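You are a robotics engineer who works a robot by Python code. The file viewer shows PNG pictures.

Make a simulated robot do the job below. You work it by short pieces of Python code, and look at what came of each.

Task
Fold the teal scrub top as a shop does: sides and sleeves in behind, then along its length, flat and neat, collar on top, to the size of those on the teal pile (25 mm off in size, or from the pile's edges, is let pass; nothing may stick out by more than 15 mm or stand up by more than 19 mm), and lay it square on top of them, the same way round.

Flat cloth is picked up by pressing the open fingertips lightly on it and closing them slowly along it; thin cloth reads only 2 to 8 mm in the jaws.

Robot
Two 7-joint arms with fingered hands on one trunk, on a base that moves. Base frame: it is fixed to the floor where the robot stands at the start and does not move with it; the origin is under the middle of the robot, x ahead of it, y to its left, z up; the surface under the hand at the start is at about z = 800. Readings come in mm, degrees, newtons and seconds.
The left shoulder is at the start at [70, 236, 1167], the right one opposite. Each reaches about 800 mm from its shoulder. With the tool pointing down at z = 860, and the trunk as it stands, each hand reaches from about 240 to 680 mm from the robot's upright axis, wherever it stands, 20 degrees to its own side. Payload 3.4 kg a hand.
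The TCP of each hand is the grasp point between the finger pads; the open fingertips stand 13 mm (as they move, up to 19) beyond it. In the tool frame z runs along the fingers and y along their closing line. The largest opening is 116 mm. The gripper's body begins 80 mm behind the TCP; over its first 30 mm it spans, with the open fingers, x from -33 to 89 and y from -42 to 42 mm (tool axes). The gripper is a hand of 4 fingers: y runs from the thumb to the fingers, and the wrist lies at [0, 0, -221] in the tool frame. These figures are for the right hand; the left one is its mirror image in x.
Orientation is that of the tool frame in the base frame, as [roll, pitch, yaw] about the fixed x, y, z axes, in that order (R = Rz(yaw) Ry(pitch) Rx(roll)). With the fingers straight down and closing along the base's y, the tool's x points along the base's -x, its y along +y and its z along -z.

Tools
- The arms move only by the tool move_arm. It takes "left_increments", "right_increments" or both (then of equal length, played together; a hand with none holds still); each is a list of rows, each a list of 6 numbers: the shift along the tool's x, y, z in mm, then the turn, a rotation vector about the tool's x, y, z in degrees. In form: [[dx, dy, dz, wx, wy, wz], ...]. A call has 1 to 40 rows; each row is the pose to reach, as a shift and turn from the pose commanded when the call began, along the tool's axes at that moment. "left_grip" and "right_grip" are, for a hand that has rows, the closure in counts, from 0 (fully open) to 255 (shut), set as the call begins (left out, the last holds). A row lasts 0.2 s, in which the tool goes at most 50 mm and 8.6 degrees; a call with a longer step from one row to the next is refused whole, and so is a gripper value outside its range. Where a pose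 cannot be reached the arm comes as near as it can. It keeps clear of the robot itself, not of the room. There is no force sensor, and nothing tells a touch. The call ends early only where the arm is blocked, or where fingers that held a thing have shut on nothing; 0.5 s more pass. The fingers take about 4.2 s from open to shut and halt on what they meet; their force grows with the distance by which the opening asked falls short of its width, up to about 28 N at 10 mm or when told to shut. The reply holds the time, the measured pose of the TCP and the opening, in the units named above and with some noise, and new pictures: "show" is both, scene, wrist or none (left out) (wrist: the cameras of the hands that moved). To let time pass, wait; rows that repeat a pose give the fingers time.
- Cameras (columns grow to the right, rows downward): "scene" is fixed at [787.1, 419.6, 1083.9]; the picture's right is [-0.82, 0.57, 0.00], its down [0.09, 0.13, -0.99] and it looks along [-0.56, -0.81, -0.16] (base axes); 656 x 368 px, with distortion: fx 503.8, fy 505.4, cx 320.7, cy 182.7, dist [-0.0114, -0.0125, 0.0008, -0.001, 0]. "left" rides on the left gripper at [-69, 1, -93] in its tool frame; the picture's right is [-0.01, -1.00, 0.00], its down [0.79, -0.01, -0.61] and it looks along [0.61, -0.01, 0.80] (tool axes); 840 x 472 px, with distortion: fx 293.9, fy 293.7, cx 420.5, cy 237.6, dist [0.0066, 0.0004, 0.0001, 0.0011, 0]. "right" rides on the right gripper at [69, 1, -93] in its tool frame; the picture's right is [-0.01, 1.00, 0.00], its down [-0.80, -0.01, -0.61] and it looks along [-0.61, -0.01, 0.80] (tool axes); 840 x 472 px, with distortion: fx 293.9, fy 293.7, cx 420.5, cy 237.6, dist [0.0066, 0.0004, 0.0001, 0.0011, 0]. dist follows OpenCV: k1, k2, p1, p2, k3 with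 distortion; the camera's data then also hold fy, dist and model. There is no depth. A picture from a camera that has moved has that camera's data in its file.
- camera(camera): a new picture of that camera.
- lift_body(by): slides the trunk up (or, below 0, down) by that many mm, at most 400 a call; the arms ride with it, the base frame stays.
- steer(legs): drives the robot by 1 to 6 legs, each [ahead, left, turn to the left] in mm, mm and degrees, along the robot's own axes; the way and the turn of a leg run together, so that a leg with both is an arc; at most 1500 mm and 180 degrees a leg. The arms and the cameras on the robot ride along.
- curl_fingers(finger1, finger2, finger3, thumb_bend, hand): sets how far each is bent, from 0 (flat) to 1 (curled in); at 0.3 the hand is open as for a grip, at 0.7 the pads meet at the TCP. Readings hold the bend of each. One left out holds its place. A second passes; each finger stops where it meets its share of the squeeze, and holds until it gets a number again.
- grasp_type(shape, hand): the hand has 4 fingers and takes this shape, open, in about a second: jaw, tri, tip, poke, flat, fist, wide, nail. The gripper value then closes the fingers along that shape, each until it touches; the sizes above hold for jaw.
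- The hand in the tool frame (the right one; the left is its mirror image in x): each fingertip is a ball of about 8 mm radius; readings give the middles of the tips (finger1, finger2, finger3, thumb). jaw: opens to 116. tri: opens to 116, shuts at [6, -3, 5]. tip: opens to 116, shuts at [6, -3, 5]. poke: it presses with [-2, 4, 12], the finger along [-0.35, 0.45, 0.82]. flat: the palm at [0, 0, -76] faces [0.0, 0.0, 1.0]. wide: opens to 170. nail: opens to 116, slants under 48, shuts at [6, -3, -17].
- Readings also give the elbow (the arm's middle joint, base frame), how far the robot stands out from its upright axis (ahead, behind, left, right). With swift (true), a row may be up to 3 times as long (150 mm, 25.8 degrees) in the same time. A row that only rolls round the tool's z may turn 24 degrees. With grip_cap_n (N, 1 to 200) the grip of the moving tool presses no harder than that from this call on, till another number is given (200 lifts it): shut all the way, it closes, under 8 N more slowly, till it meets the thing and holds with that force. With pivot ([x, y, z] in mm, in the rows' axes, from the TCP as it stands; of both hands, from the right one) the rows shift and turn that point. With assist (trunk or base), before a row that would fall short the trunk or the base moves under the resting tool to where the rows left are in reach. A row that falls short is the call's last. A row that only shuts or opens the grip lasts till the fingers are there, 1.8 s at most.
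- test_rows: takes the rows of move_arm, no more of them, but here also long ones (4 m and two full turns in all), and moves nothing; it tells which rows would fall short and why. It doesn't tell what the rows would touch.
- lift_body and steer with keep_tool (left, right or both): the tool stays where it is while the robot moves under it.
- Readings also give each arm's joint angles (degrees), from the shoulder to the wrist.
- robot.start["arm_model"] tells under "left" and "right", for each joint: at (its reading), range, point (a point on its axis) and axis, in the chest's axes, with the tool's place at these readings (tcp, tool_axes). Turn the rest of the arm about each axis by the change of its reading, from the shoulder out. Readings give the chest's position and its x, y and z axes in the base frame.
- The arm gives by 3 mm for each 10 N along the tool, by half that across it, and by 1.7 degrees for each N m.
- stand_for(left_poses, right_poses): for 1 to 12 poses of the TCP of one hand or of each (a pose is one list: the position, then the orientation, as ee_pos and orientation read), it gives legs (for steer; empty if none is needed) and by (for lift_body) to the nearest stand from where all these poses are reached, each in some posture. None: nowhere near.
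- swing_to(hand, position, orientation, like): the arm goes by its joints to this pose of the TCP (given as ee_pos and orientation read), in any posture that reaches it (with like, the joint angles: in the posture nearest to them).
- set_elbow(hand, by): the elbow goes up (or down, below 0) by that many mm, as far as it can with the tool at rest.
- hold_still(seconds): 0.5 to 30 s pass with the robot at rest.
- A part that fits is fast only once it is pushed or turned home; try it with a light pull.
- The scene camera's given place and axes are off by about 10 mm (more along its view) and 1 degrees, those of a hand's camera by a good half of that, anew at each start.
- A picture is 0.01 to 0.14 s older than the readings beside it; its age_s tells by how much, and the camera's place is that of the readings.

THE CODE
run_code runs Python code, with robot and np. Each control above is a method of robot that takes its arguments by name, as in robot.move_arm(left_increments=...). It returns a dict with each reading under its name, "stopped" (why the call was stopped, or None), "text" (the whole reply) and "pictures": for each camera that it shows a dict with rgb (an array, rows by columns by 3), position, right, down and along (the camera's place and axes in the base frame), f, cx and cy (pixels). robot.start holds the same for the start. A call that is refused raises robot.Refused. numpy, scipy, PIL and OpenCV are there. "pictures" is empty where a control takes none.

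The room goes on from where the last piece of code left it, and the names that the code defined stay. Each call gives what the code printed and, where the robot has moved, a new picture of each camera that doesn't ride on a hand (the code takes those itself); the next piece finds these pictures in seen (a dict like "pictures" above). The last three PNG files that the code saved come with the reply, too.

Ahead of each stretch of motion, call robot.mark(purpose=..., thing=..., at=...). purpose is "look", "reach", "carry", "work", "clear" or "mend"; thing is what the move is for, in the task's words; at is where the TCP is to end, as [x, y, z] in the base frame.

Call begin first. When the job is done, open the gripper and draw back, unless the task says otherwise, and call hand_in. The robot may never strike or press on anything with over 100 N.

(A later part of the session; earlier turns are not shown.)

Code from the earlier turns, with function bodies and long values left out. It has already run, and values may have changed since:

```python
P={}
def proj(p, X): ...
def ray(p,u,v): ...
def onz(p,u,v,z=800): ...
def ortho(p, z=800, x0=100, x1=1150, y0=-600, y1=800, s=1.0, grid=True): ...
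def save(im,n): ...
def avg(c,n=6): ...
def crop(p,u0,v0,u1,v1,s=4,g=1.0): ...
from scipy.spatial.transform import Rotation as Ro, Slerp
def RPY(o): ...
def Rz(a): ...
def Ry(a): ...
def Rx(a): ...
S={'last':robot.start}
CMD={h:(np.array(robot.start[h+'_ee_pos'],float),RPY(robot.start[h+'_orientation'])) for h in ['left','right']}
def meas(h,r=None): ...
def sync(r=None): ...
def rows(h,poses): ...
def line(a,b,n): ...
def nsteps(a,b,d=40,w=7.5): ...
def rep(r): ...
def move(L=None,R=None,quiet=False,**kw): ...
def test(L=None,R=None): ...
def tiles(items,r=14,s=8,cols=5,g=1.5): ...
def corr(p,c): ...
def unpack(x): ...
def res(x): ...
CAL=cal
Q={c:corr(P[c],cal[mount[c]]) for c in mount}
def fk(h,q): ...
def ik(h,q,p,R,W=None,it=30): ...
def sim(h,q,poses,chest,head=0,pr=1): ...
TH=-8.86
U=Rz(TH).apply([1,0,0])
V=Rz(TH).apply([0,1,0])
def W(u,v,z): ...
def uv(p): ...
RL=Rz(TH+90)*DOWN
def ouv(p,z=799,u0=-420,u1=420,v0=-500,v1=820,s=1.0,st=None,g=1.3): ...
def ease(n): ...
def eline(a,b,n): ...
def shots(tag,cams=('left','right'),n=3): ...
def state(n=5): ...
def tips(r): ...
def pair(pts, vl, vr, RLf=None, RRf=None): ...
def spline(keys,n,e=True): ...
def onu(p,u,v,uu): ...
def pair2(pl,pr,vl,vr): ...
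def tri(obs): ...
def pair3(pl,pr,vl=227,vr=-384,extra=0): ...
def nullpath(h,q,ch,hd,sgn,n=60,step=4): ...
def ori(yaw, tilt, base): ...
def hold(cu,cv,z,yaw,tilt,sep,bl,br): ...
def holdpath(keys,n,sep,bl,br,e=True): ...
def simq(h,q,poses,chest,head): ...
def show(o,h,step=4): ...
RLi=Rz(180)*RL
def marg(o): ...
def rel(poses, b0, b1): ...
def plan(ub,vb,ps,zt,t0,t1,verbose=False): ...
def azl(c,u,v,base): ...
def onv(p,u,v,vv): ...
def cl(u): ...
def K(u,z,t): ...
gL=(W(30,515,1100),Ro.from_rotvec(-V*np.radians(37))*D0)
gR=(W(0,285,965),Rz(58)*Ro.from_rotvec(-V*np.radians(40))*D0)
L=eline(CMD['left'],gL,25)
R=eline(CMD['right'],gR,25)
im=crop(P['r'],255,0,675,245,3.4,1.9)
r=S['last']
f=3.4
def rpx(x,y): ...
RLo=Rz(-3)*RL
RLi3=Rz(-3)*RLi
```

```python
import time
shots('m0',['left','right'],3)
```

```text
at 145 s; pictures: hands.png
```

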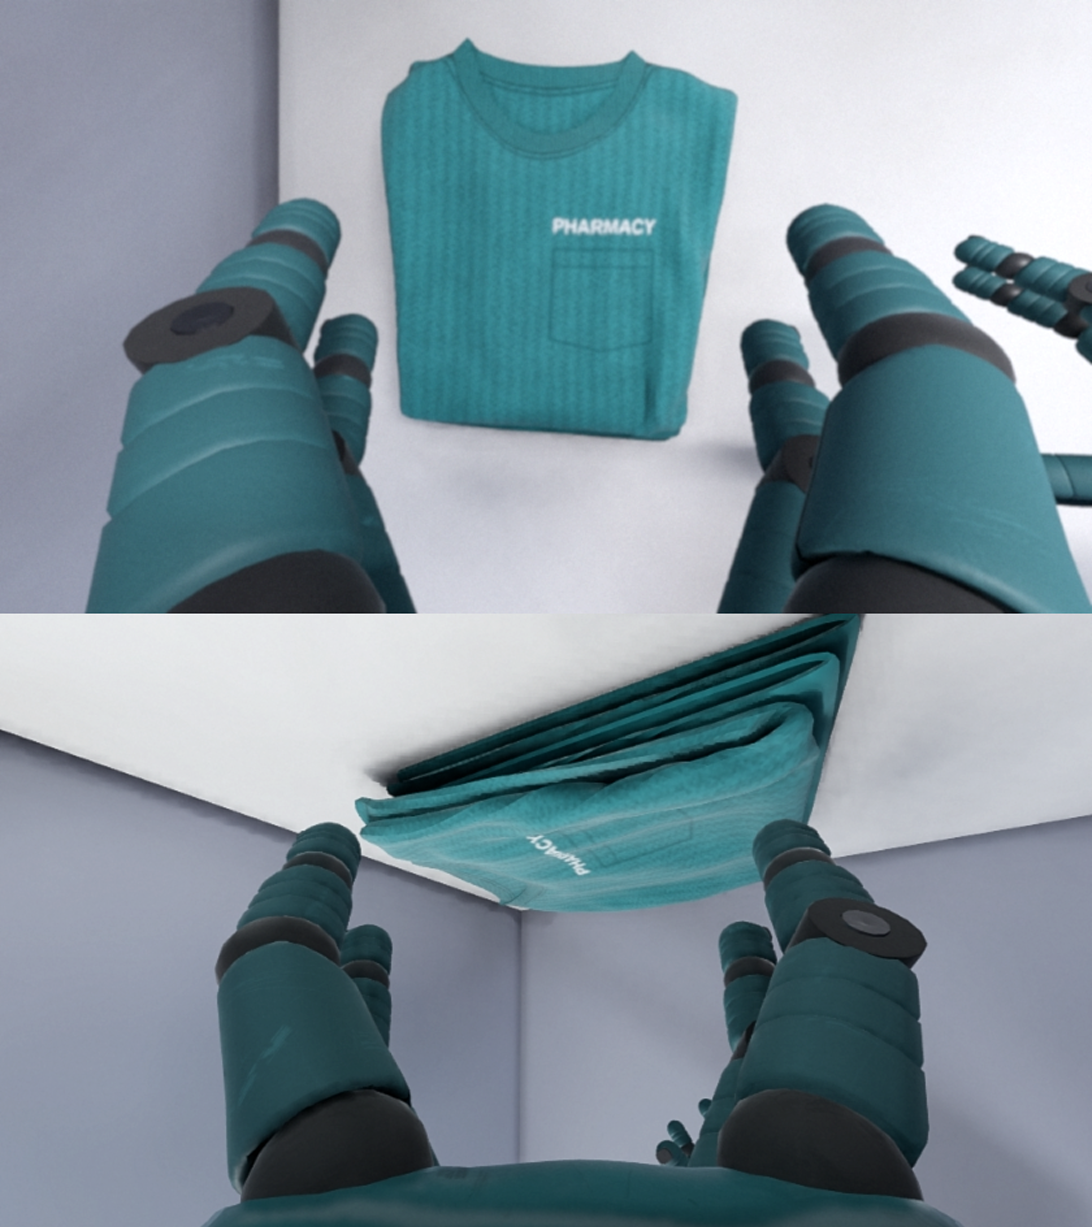

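```python
print(P.keys().__len__())
pl=Q['leftm0']; pr=Q['rightm0']
im=ouv(pl,852,-150,350,280,740,2.0)
save(im,'a.png')
from PIL import Image
im2=crop(pr,250,0,680,240,3,1.2)
im2=im2.rotate(180) if hasattr(im2,'rotate') else im2[::-1,::-1]
save(im2,'b.png')
print(type(im))
print(S['last']['text'])
```

```text
103
<class 'numpy.ndarray'>
time: 145.3
left_ee_pos: [654.7, 436.7, 1099.5]
left_orientation: [180.0, 36.9, 171.1]
left_opening: 115.5
left_shape: jaw
left_bend: [0.3, 0.3, 0.3, 0.3]
left_fingertips: [[-18.5, 65.5, 4.5], [18.9, 65.5, 4.5], [19.3, -65.2, 5.1], [-18.8, -65.6, 4.1]]
left_joint angles: [77.2, 59.8, -88.2, 123.5, -131.3, 63.6, -31.8]
left_elbow: [339.0, 700.0, 1305.0]
right_ee_pos: [589.6, 214.1, 964.8]
right_orientation: [-179.7, 39.9, -130.7]
right_opening: 115.5
right_shape: jaw
right_bend: [0.3, 0.3, 0.3, 0.3]
right_fingertips: [[19.8, 66.0, 5.1], [-18.9, 65.5, 4.4], [-19.8, -66.1, 5.9], [19.5, -66.4, 5.9]]
right_joint angles: [86.7, 40.2, -128.1, 119.8, 16.2, -37.0, -11.3]
right_elbow: [481.0, -144.0, 1309.0]
left joints allow a turn about the tool's z of: [160.0, -250.0]
right joints allow a turn about the tool's z of: [300.0, -190.0]
trunk travel left (down, up): [-847.0, 93.0]
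robot x, y, heading: [154.7, 220.4, 5.3]
stands out: [560.0, 260.0, 520.0, 470.0]
chest position: [157.3, 223.7, 1339.8]
chest axes: [[0.9957, 0.093, -0.0025], [-0.093, 0.9957, -0.0003], [0.0025, 0.0005, 1.0]]
at 145 s; pictures: a.png, b.png
```

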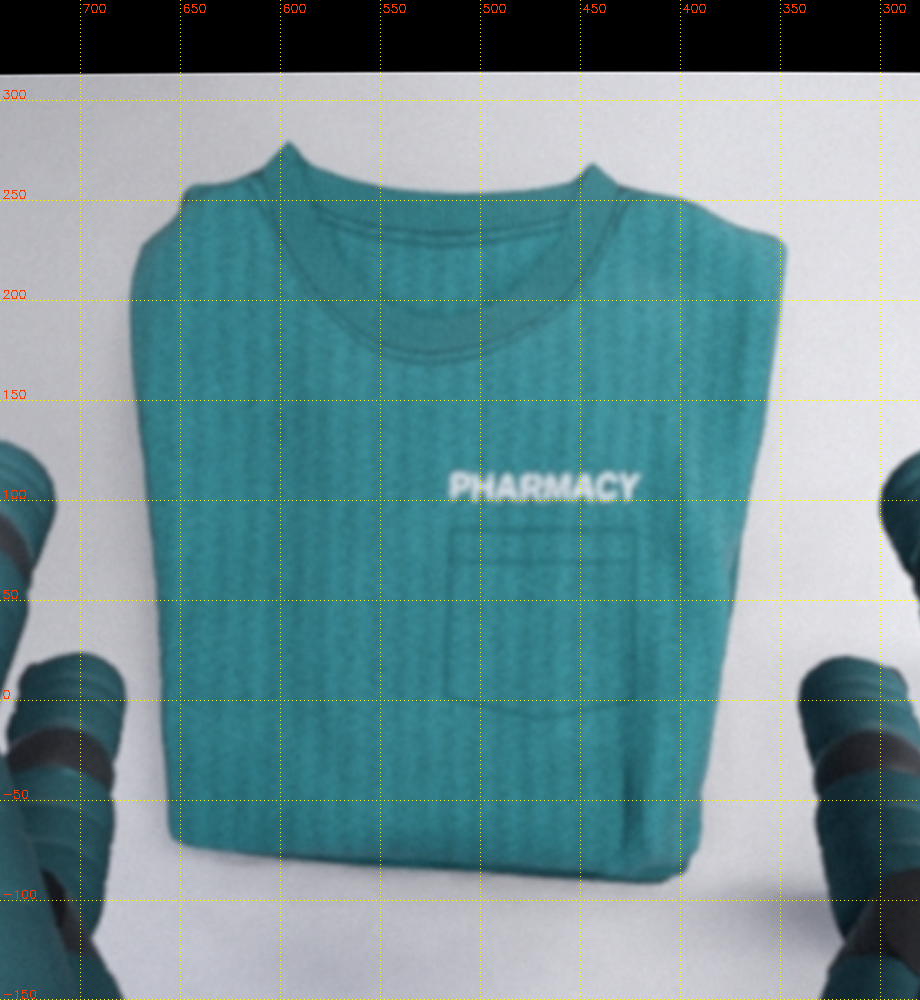

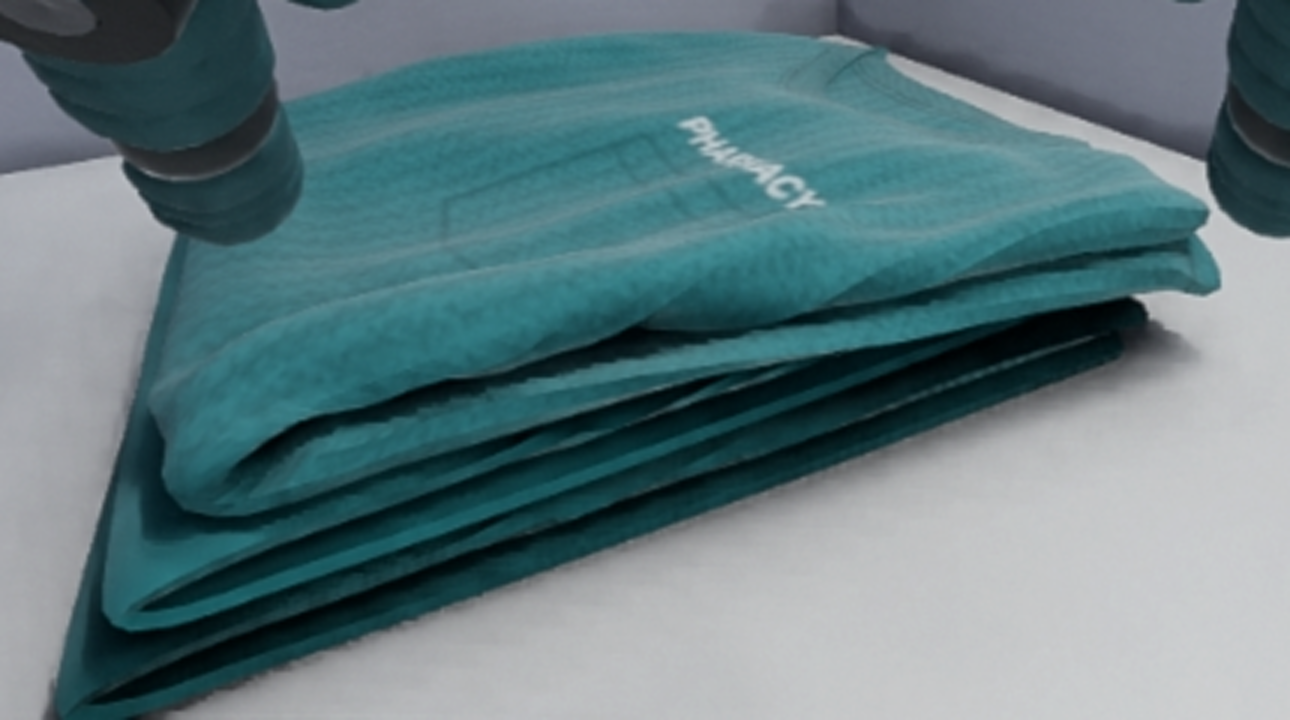

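```python
print(list(P.keys()))
import os, shutil
print(os.cpu_count(), shutil.which('gcc'), shutil.which('cc'))
try:
    import numba; print('numba',numba.__version__)
except Exception as e: print(e)
import scipy; print(scipy.__version__, np.__version__)
```

```text
['left', 'right', 'scene', 'l1', 'left2', 'right2', 'left3', 'right3', 'left4', 'right4', 'left5', 'right5', 'left6', 'right6', 'left7', 'right7', 'left8', 'right8', 'scene8', 'left9', 'right9', 'scene9', 'left10', 'right10', 'scene10', 'left11', 'right11', 'scene11', 'left12', 'right12', 'scene12', 's', 'left13', 'right13', 'scene13', 'r', 'l', 'left14', 'right14', 'scene14', 'left15', 'right15', 'scene15', 'left16', 'right16', 'scene16', 'left17', 'right17', 'scene17', 'left18', 'right18', 'scene18', 'left19', 'right19', 'scene19', 'left20', 'right20', 'scene20', 'left21', 'right21', 'scene21', 'left22', 'right22', 'scene22', 'left23', 'right23', 'scene23', 'left24', 'right24', 'scene24', 'left25', 'right25', 'scene25', 'left26', 'right26', 'scene26', 'left27', 'right27', 'scene27', 'left28', 'right28', 'scene28', 'left29', 'right29', 'scene29', 'left30', 'right30', 'scene30', 'left31', 'right31', 'scene31', 'left32', 'right32', 'left33', 'right33', 'left34', 'right34', 'left35', 'right35', 'left36', 'right36', 'leftm0', 'rightm0']
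2 None None
No module named 'numba'
1.16.1 2.3.5
at 145 s; pictures: none, as the robot has not moved
```

```python
import cv2
def mont(keys,cols=2,s=1.0):
    ims=[]
    for k in keys:
        im=np.array(P[k]['rgb']).astype(np.uint8)
        im=cv2.resize(im,(int(840*s),int(472*s)),interpolation=cv2.INTER_CUBIC).copy()
        cv2.putText(im,k,(10,25),cv2.FONT_HERSHEY_SIMPLEX,0.8,(255,255,0),2)
        ims.append(im)
    while len(ims)%cols: ims.append(ims[0]*0)
    return np.vstack([np.hstack(ims[i:i+cols]) for i in range(0,len(ims),cols)])
save(mont(['scene24','scene25','scene26','scene27','scene28','scene29','scene30','scene31'],2,0.85),'a.png')
save(mont(['left26','right26','left27','right27','left28','right28','left29','right29'],2,0.85),'b.png')
save(mont(['left30','right30','left31','right31','left32','right32','left33','right33'],2,0.85),'c.png')
```

```text
at 145 s; pictures: a.png, b.png, c.png
```

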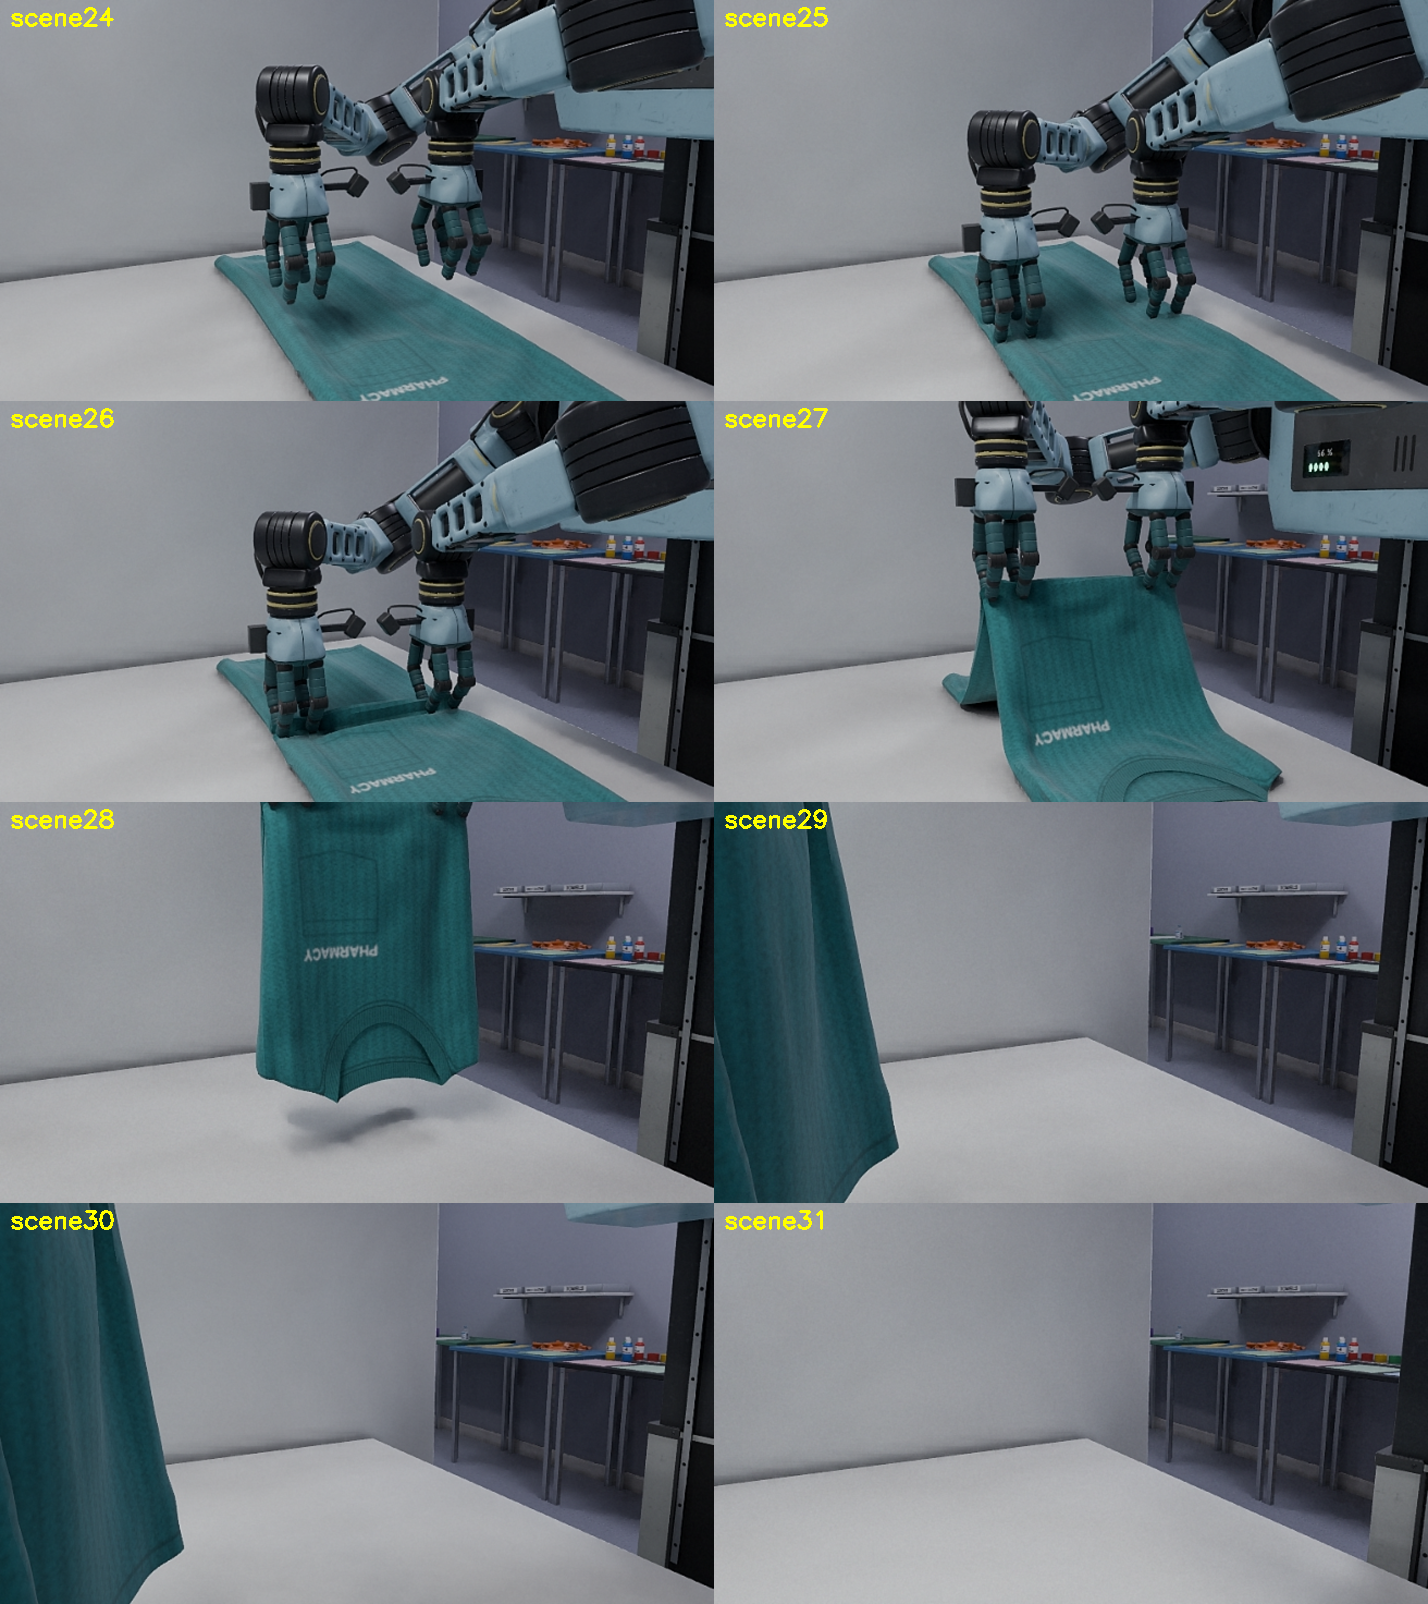

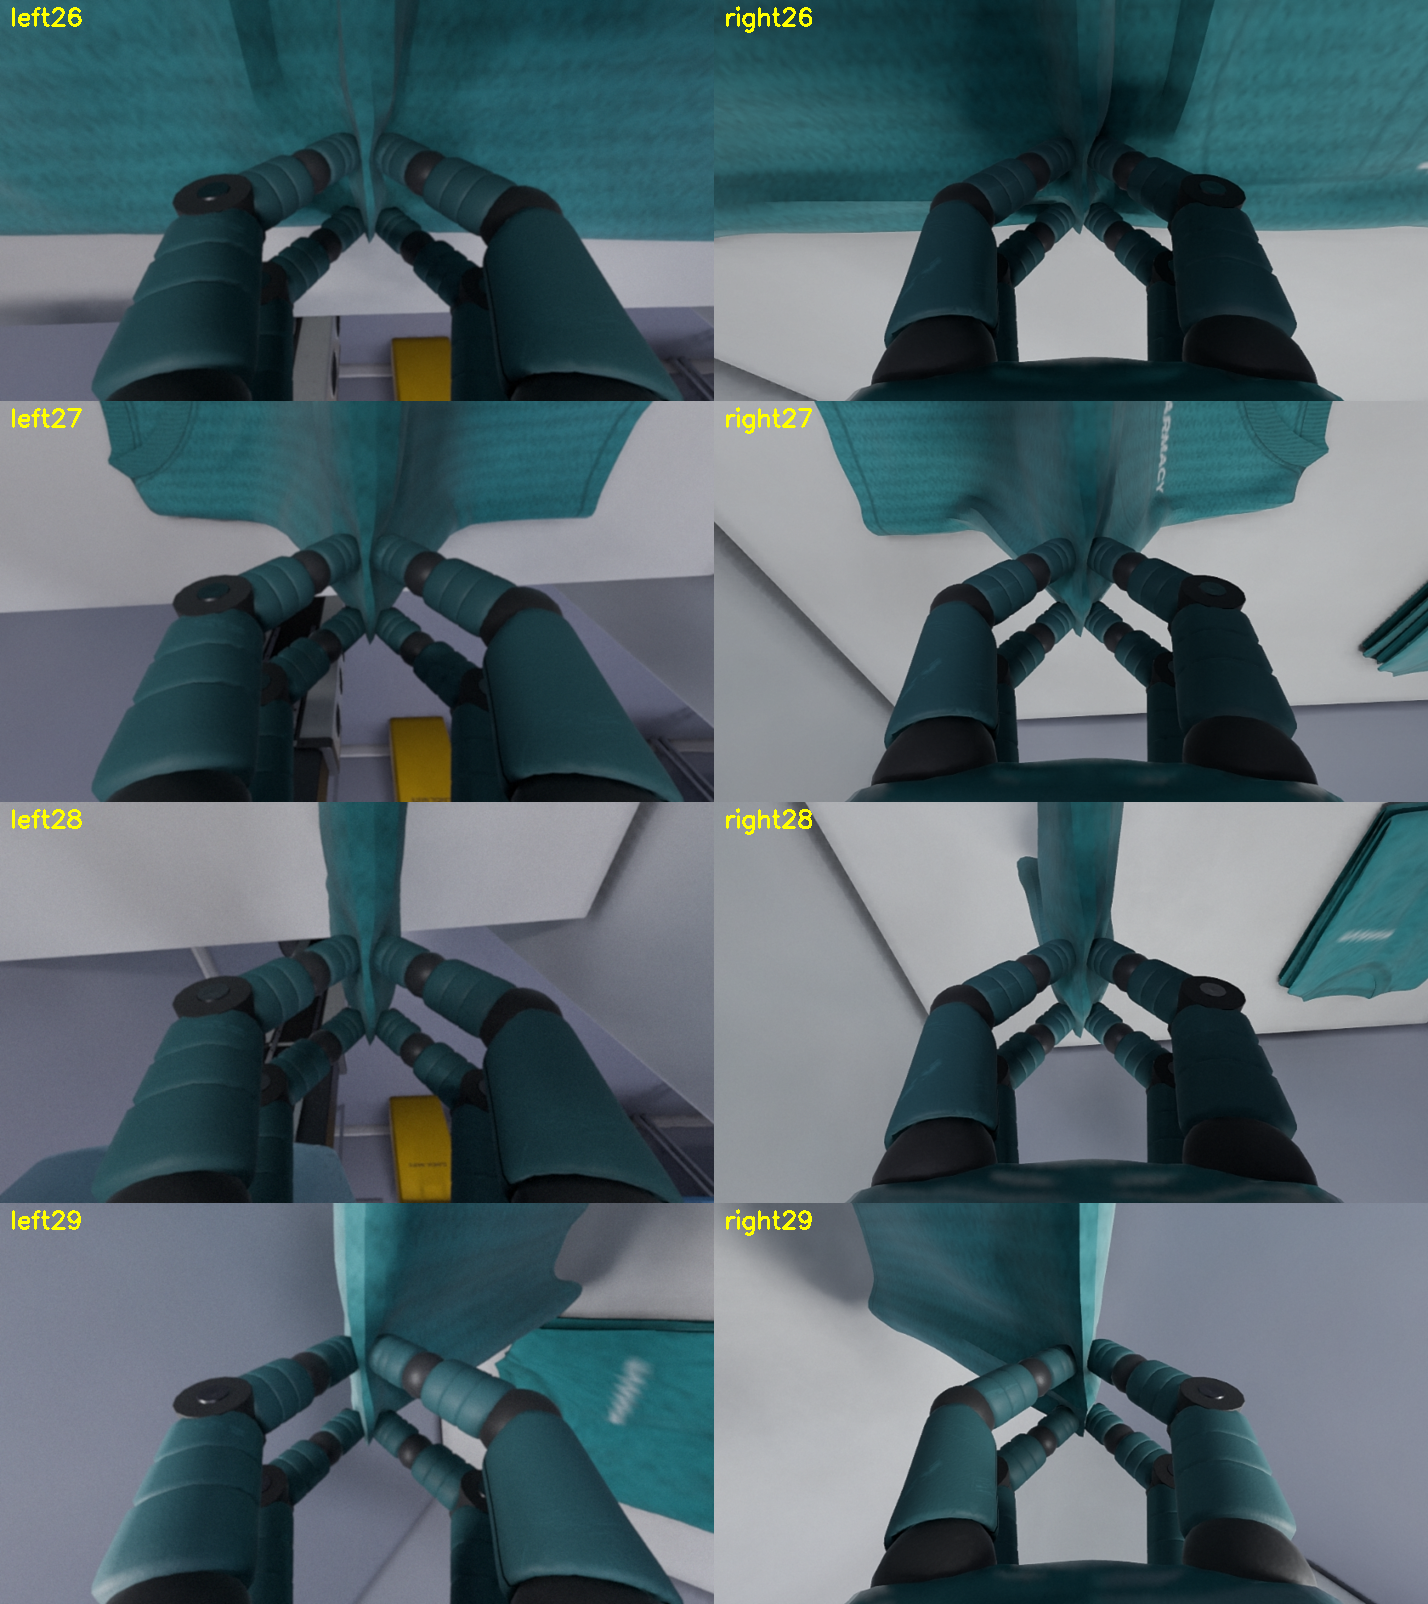

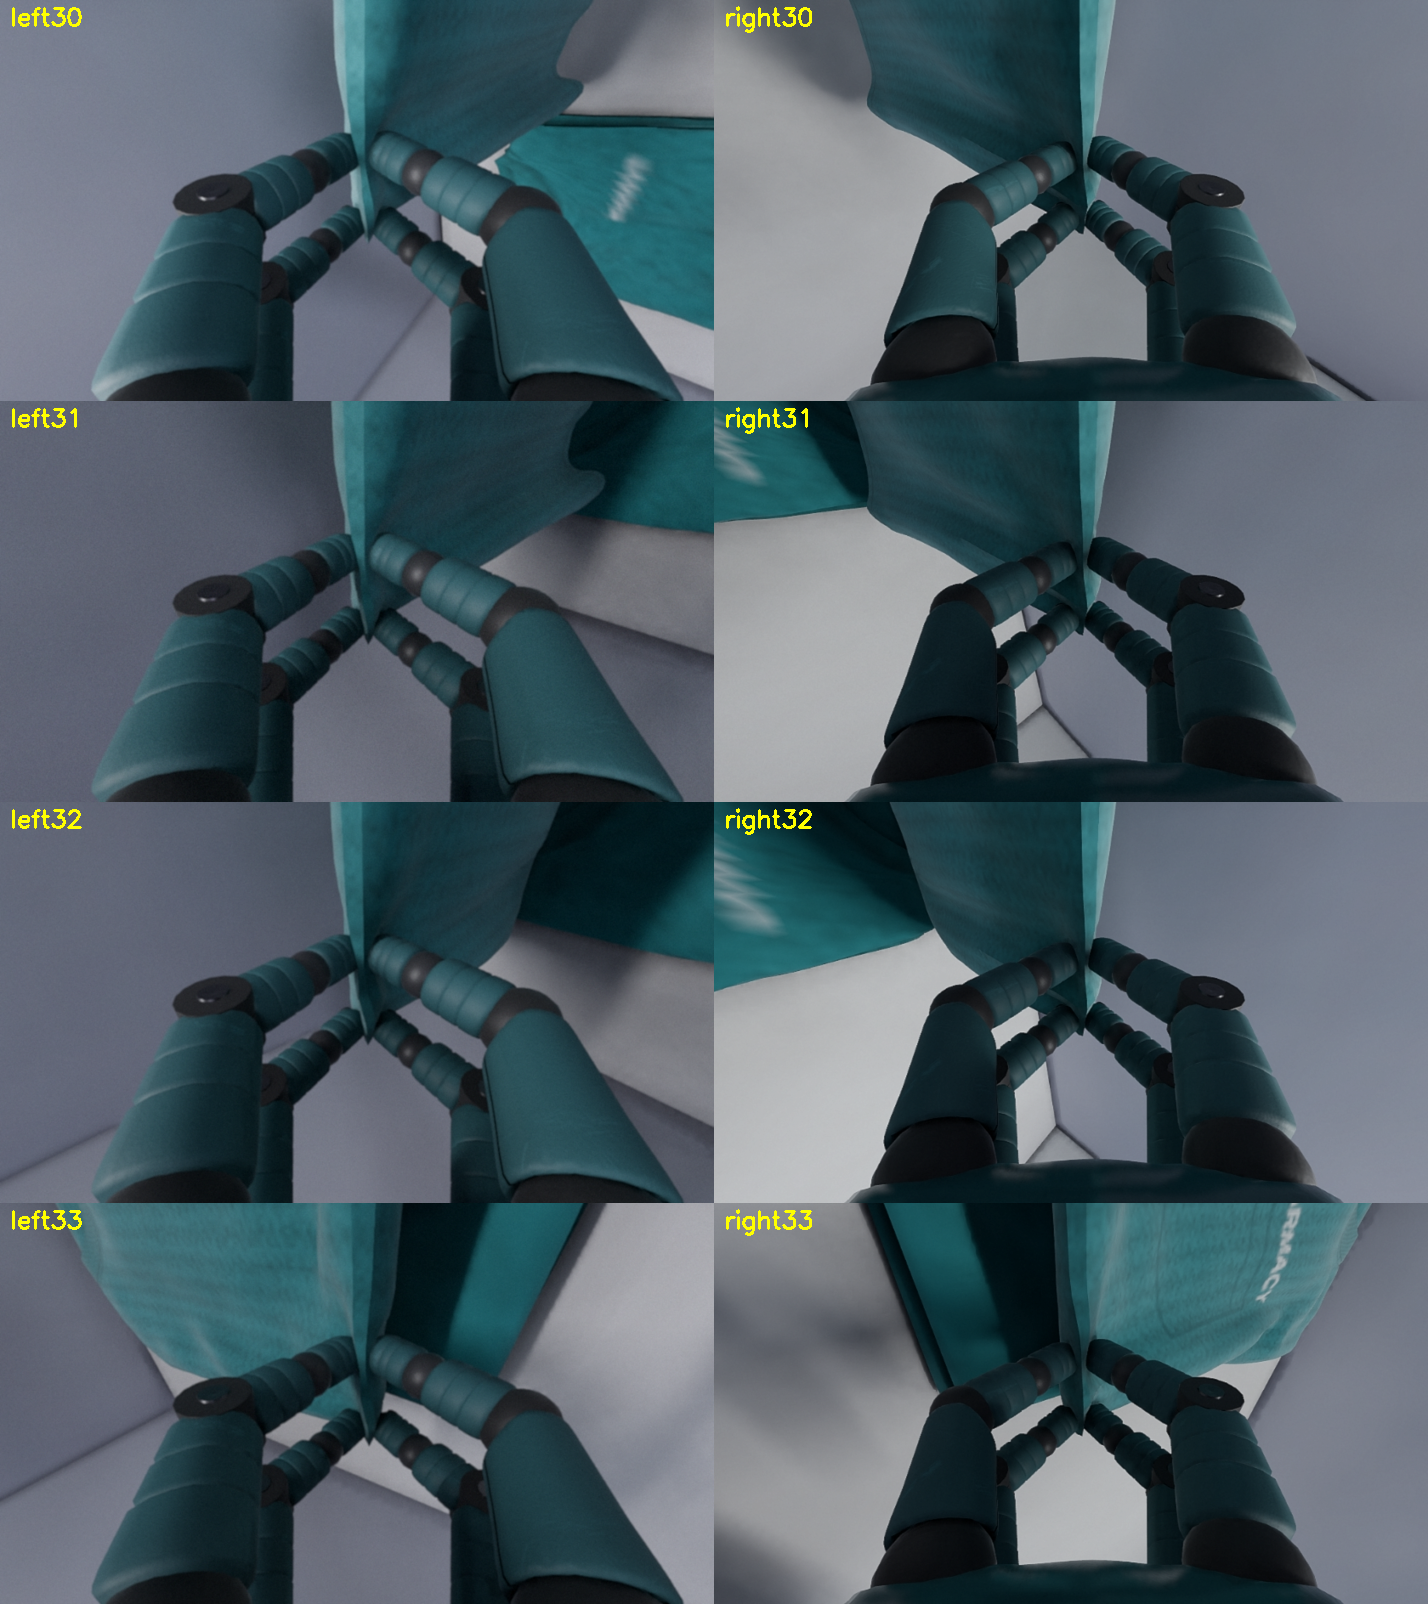

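```python
def orthov(p,vv,u0,u1,z0,z1,s=2.0,g=1.4):
    us=np.arange(u1,u0,-1/s); zs=np.arange(z1,z0,-1/s)
    UU,ZZ=np.meshgrid(us,zs)
    X=W(0,0,0)[None,None,:]+UU[...,None]*U+vv*V+ZZ[...,None]*np.array([0,0,1.])
    px=np.array(proj(p,X.reshape(-1,3)))
    if px.shape[0]==2: px=px.T
    mp=px.reshape(len(zs),len(us),2).astype(np.float32)
    im=cv2.remap(np.clip(np.array(p['rgb']).astype(np.float32)*g,0,255),mp[...,0],mp[...,1],cv2.INTER_CUBIC)
    im=np.clip(im,0,255).astype(np.uint8)
    for u in range(int(np.ceil(u0/50))*50,int(u1),50):
        x=int((u1-u)*s); im[::4,x]=(255,255,0); cv2.putText(im,str(u),(x+2,12),cv2.FONT_HERSHEY_SIMPLEX,0.4,(255,50,0),1)
    for z in range(int(np.ceil(z0/50))*50+50,int(z1),50):
        y=int((z1-z)*s); im[y,::4]=(255,255,0); cv2.putText(im,str(z),(2,y-2),cv2.FONT_HERSHEY_SIMPLEX,0.4,(255,50,0),1)
    return im
for k in ['left26','right26','left27','right27','left28','right28']:
    print(k,np.round(uv(np.array(Q[k]['position'])),0))
try:
    save(orthov(Q['scene28'],-70,-420,50,790,1250),'a.png')
except Exception as e: print(e)
save(ouv(Q['scene24'],806,-420,120,-480,330,1.5),'b.png')
save(mont(['left23','right23','left24','right24','scene22','scene23'],2,0.85),'c.png')
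```

```text
left26 [-205.  -75.  903.]
right26 [-136.  -87.  915.]
left27 [-206.  -75. 1070.]
right27 [-134.  -87. 1083.]
left28 [-207.  -75. 1286.]
right28 [-134.  -85. 1298.]
at 145 s; pictures: a.png, b.png, c.png
```

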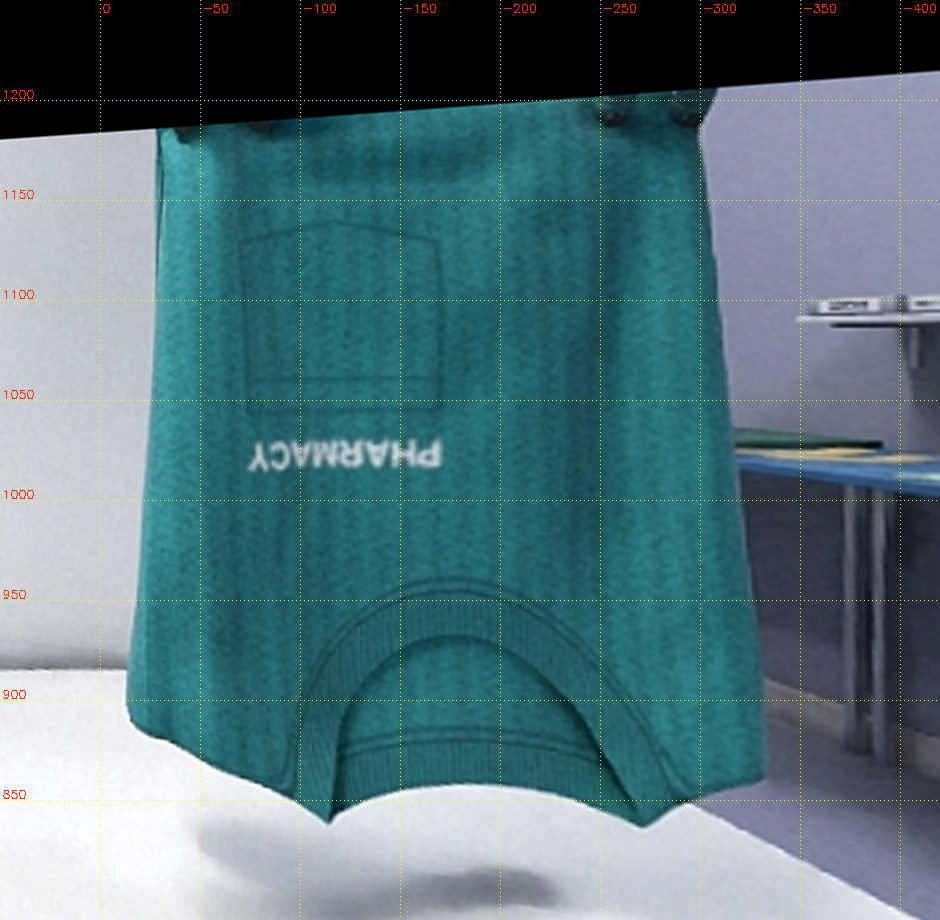

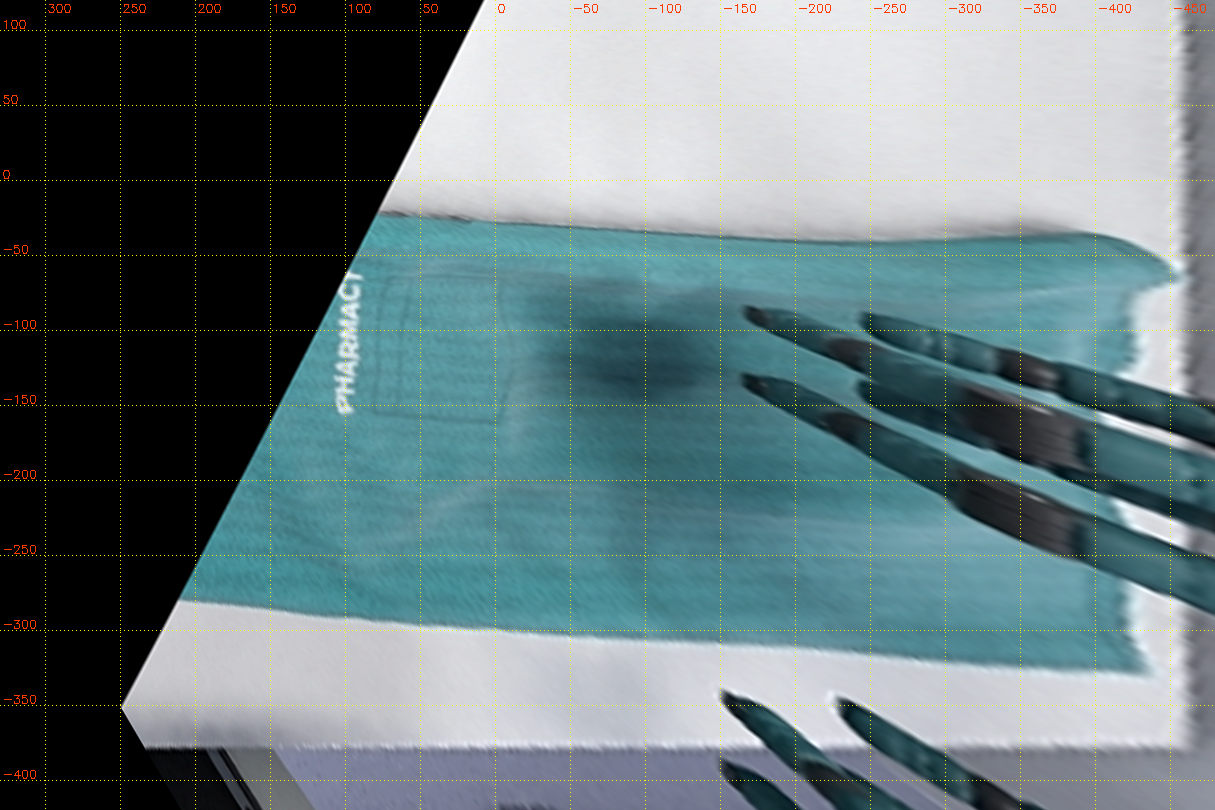

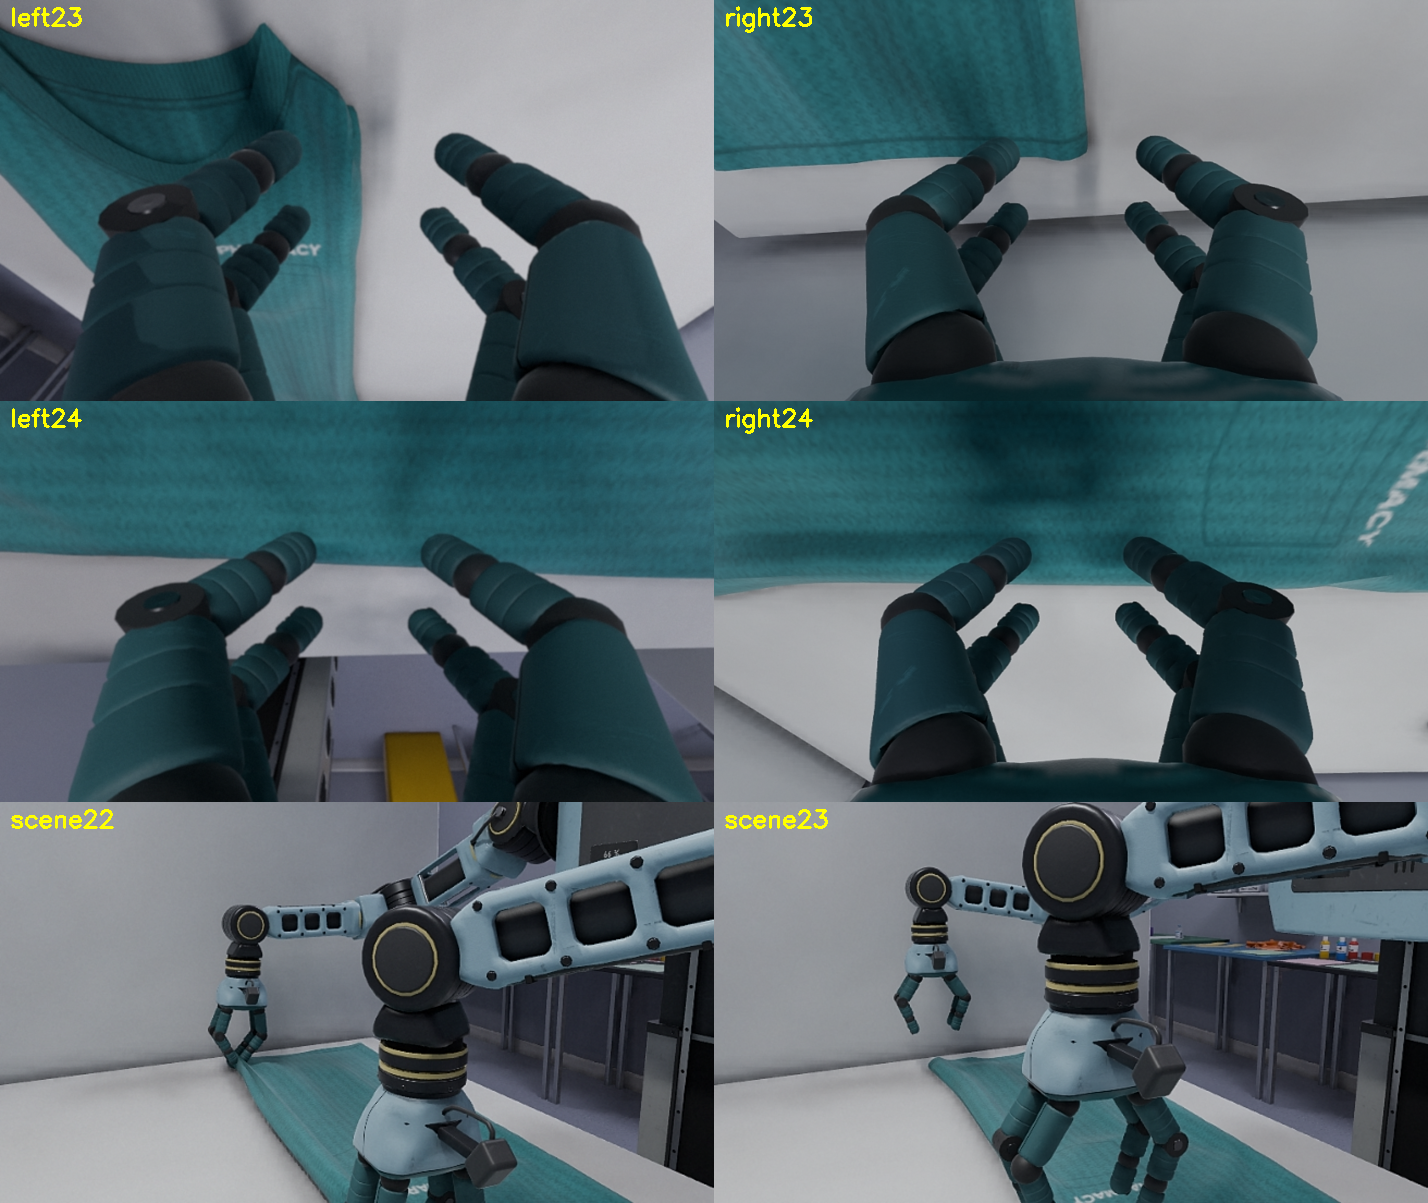

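```python
a=ouv(Q['left27'],806,-420,80,-480,330,1.3); b=ouv(Q['right27'],806,-420,80,-480,330,1.3)
save(np.vstack([a,b]),'a.png')
c=crop(Q['scene27'],150,120,560,368,3,1.4); save(c,'b.png')
c=crop(Q['scene26'],150,200,560,368,3,1.4); d=crop(Q['scene25'],150,200,560,368,3,1.4); save(np.vstack([np.array(d),np.array(c)]),'c.png')
```

```text
at 145 s; pictures: a.png, b.png, c.png
```

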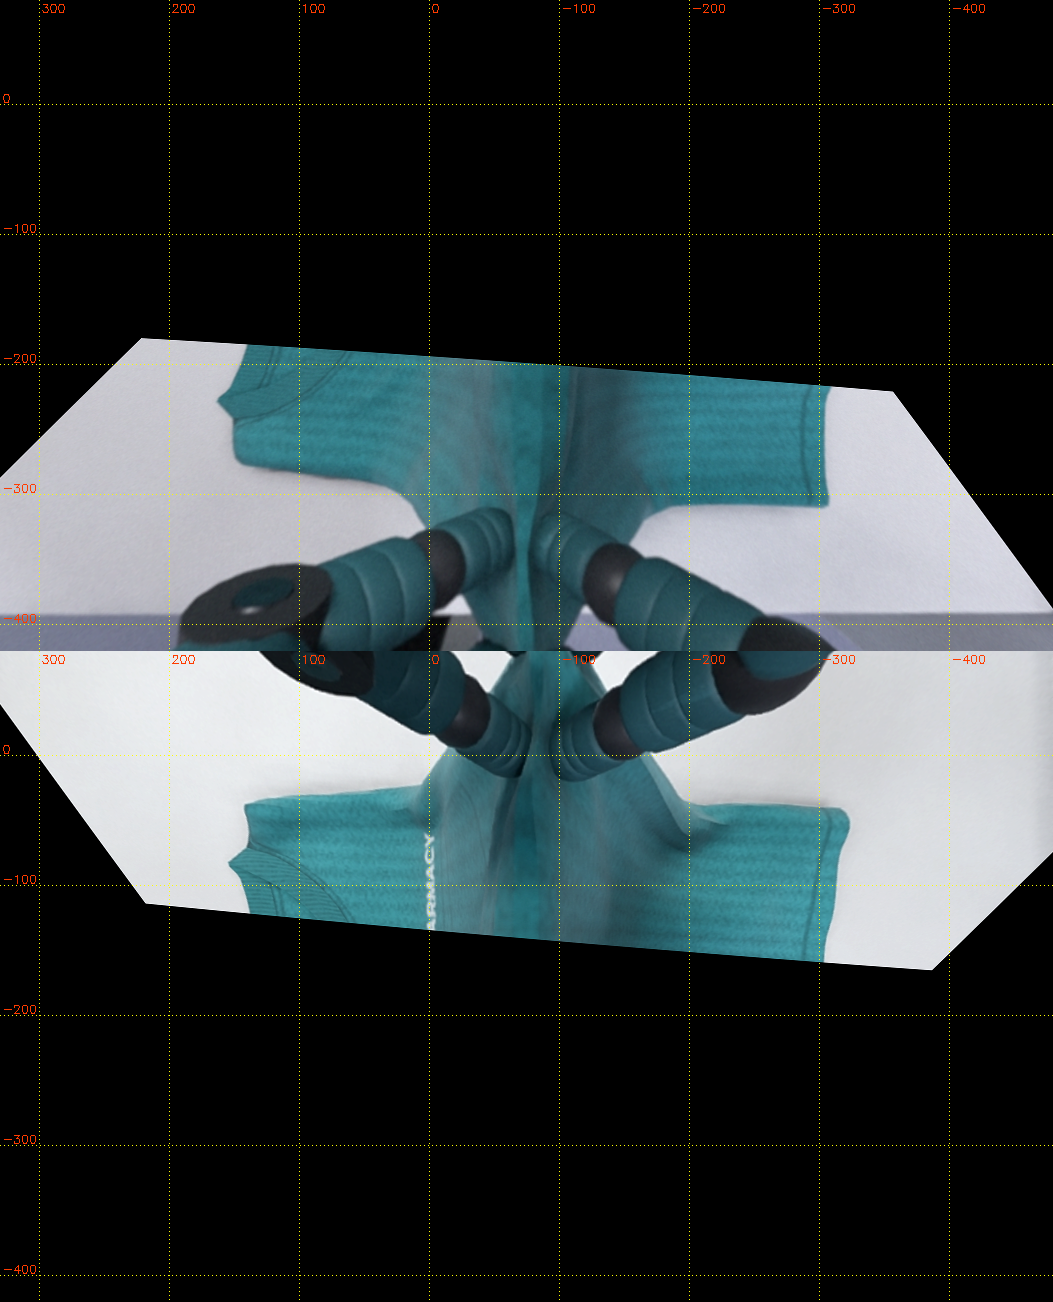

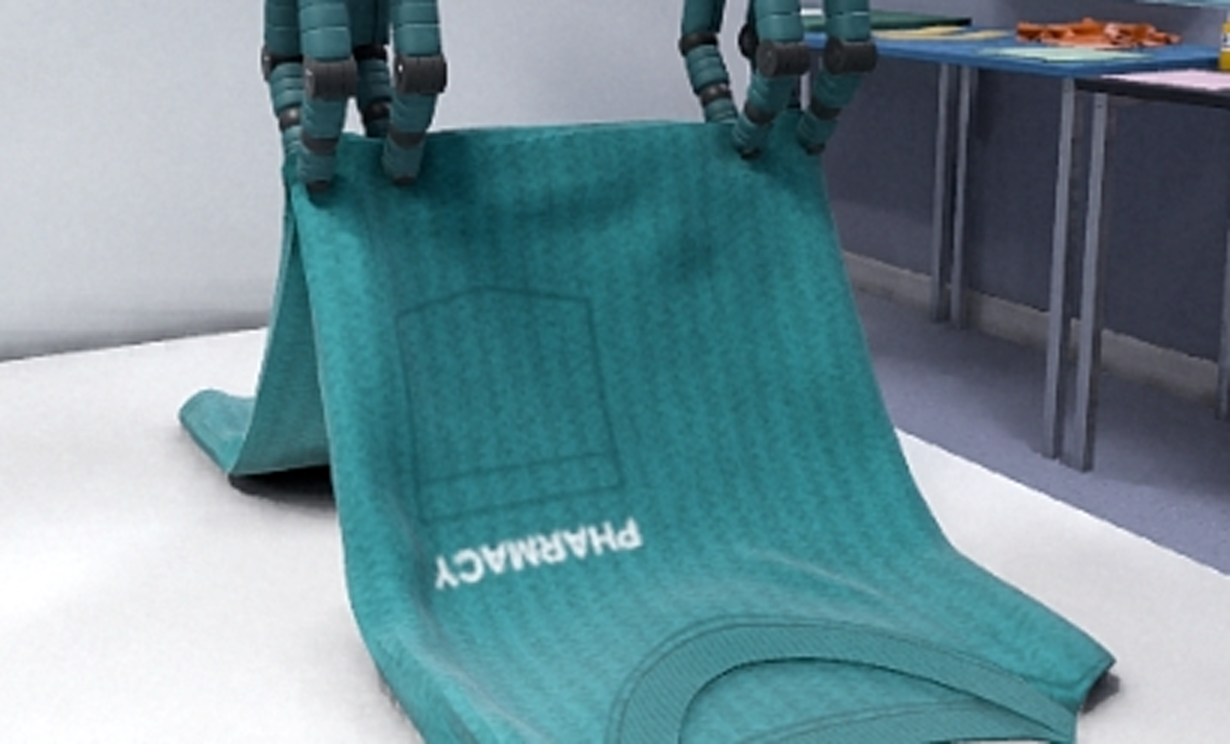

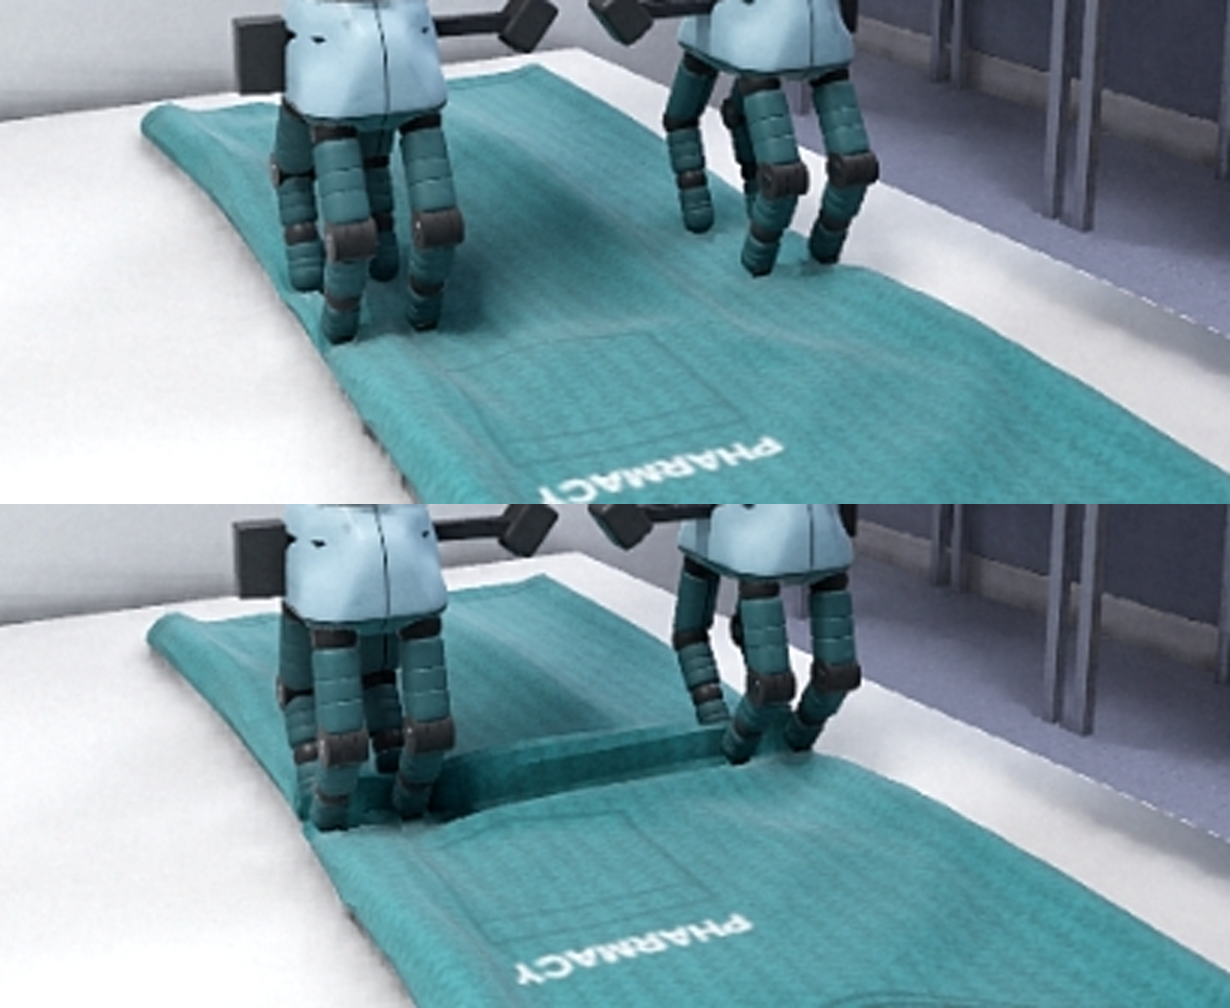

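```python
r=S['last']; qL0=np.array(r['left_joint angles']); qR0=np.array(r['right_joint angles'])
ch0=np.array(r['chest position']); hd0=r['robot x, y, heading'][2]
print(uv(ch0), hd0, TH)
YW=-3
def arc(th,rad=250,tilt=None,u0=-67,z0=857,v0=531):
    d=Rz(YW).apply(U)
    p=W(u0,v0,z0)+d*rad*np.cos(np.radians(th))+np.array([0,0,rad*np.sin(np.radians(th))])
    return p
def pathL(base,tmax=50):
    keys=[CMD['left'],(W(170,520,930),ori(YW,0,base)),(arc(0),ori(YW,0,base))]
    pa=spline(keys,20)
    pb=[(arc(t,250+20*(t/90)**3),ori(YW,tmax*t/90,base)) for t in np.linspace(0,90,19)]
    return pa,pb
def basepath(b0,b1,n=10):
    return [(b0[0]+(b1[0]-b0[0])*t,b0[1]+(b1[1]-b0[1])*t) for t in np.linspace(0,1,n+1)[1:]]
res=[]
for bv in [229,180,130,90]:
  for hd in [0,-10,-20]:
    for cz in [1167,1240]:
        b1=(W(-430,bv,cz),hd+TH)
        qL=qL0.copy(); qR=qR0.copy(); eL=eR=0; elR=999
        for ch,h_ in basepath((ch0,hd0),b1):
            o=simq('left',qL,[CMD['left']],ch,h_); qL=o[0][0]; eL=max(eL,o[0][1])
            o=simq('right',qR,[CMD['right']],ch,h_); qR=o[0][0]; eR=max(eR,o[0][1]); elR=min(elR,o[0][2][1])
        for nm,base in [('RL',RL),('RLi',RLi)]:
            pa,pb=pathL(base)
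            o=simq('left',qL,pa+pb,b1[0],b1[1])
            print(bv,hd,cz,nm,'keep err',round(eL),round(eR),'q4',round(qL[3]),'elR',round(elR),'| err',round(max(x[1] for x in o)),'marg',marg(o).round(),'elb v',round(max(x[2][1] for x in o)))
```

```text
[-427.9618252   227.60087032 1339.8       ] 5.3 -8.86
Traceback (most recent call last):
  File "code78", line 26, in <module>
    pa,pb=pathL(base)
          ~~~~~^^^^^^
  File "code78", line 11, in pathL
    pa=spline(keys,20)
  File "code18", line 4, in spline
    K=np.array(keys,float); s=np.r_[0,np.cumsum(np.linalg.norm(np.diff(K[:,:2],axis=0),axis=1))]
ValueError: setting an array element with a sequence. The requested array has an inhomogeneous shape after 2 dimensions. The detected shape was (3, 2) + inhomogeneous part.
at 145 s; pictures: none, as the robot has not moved
```

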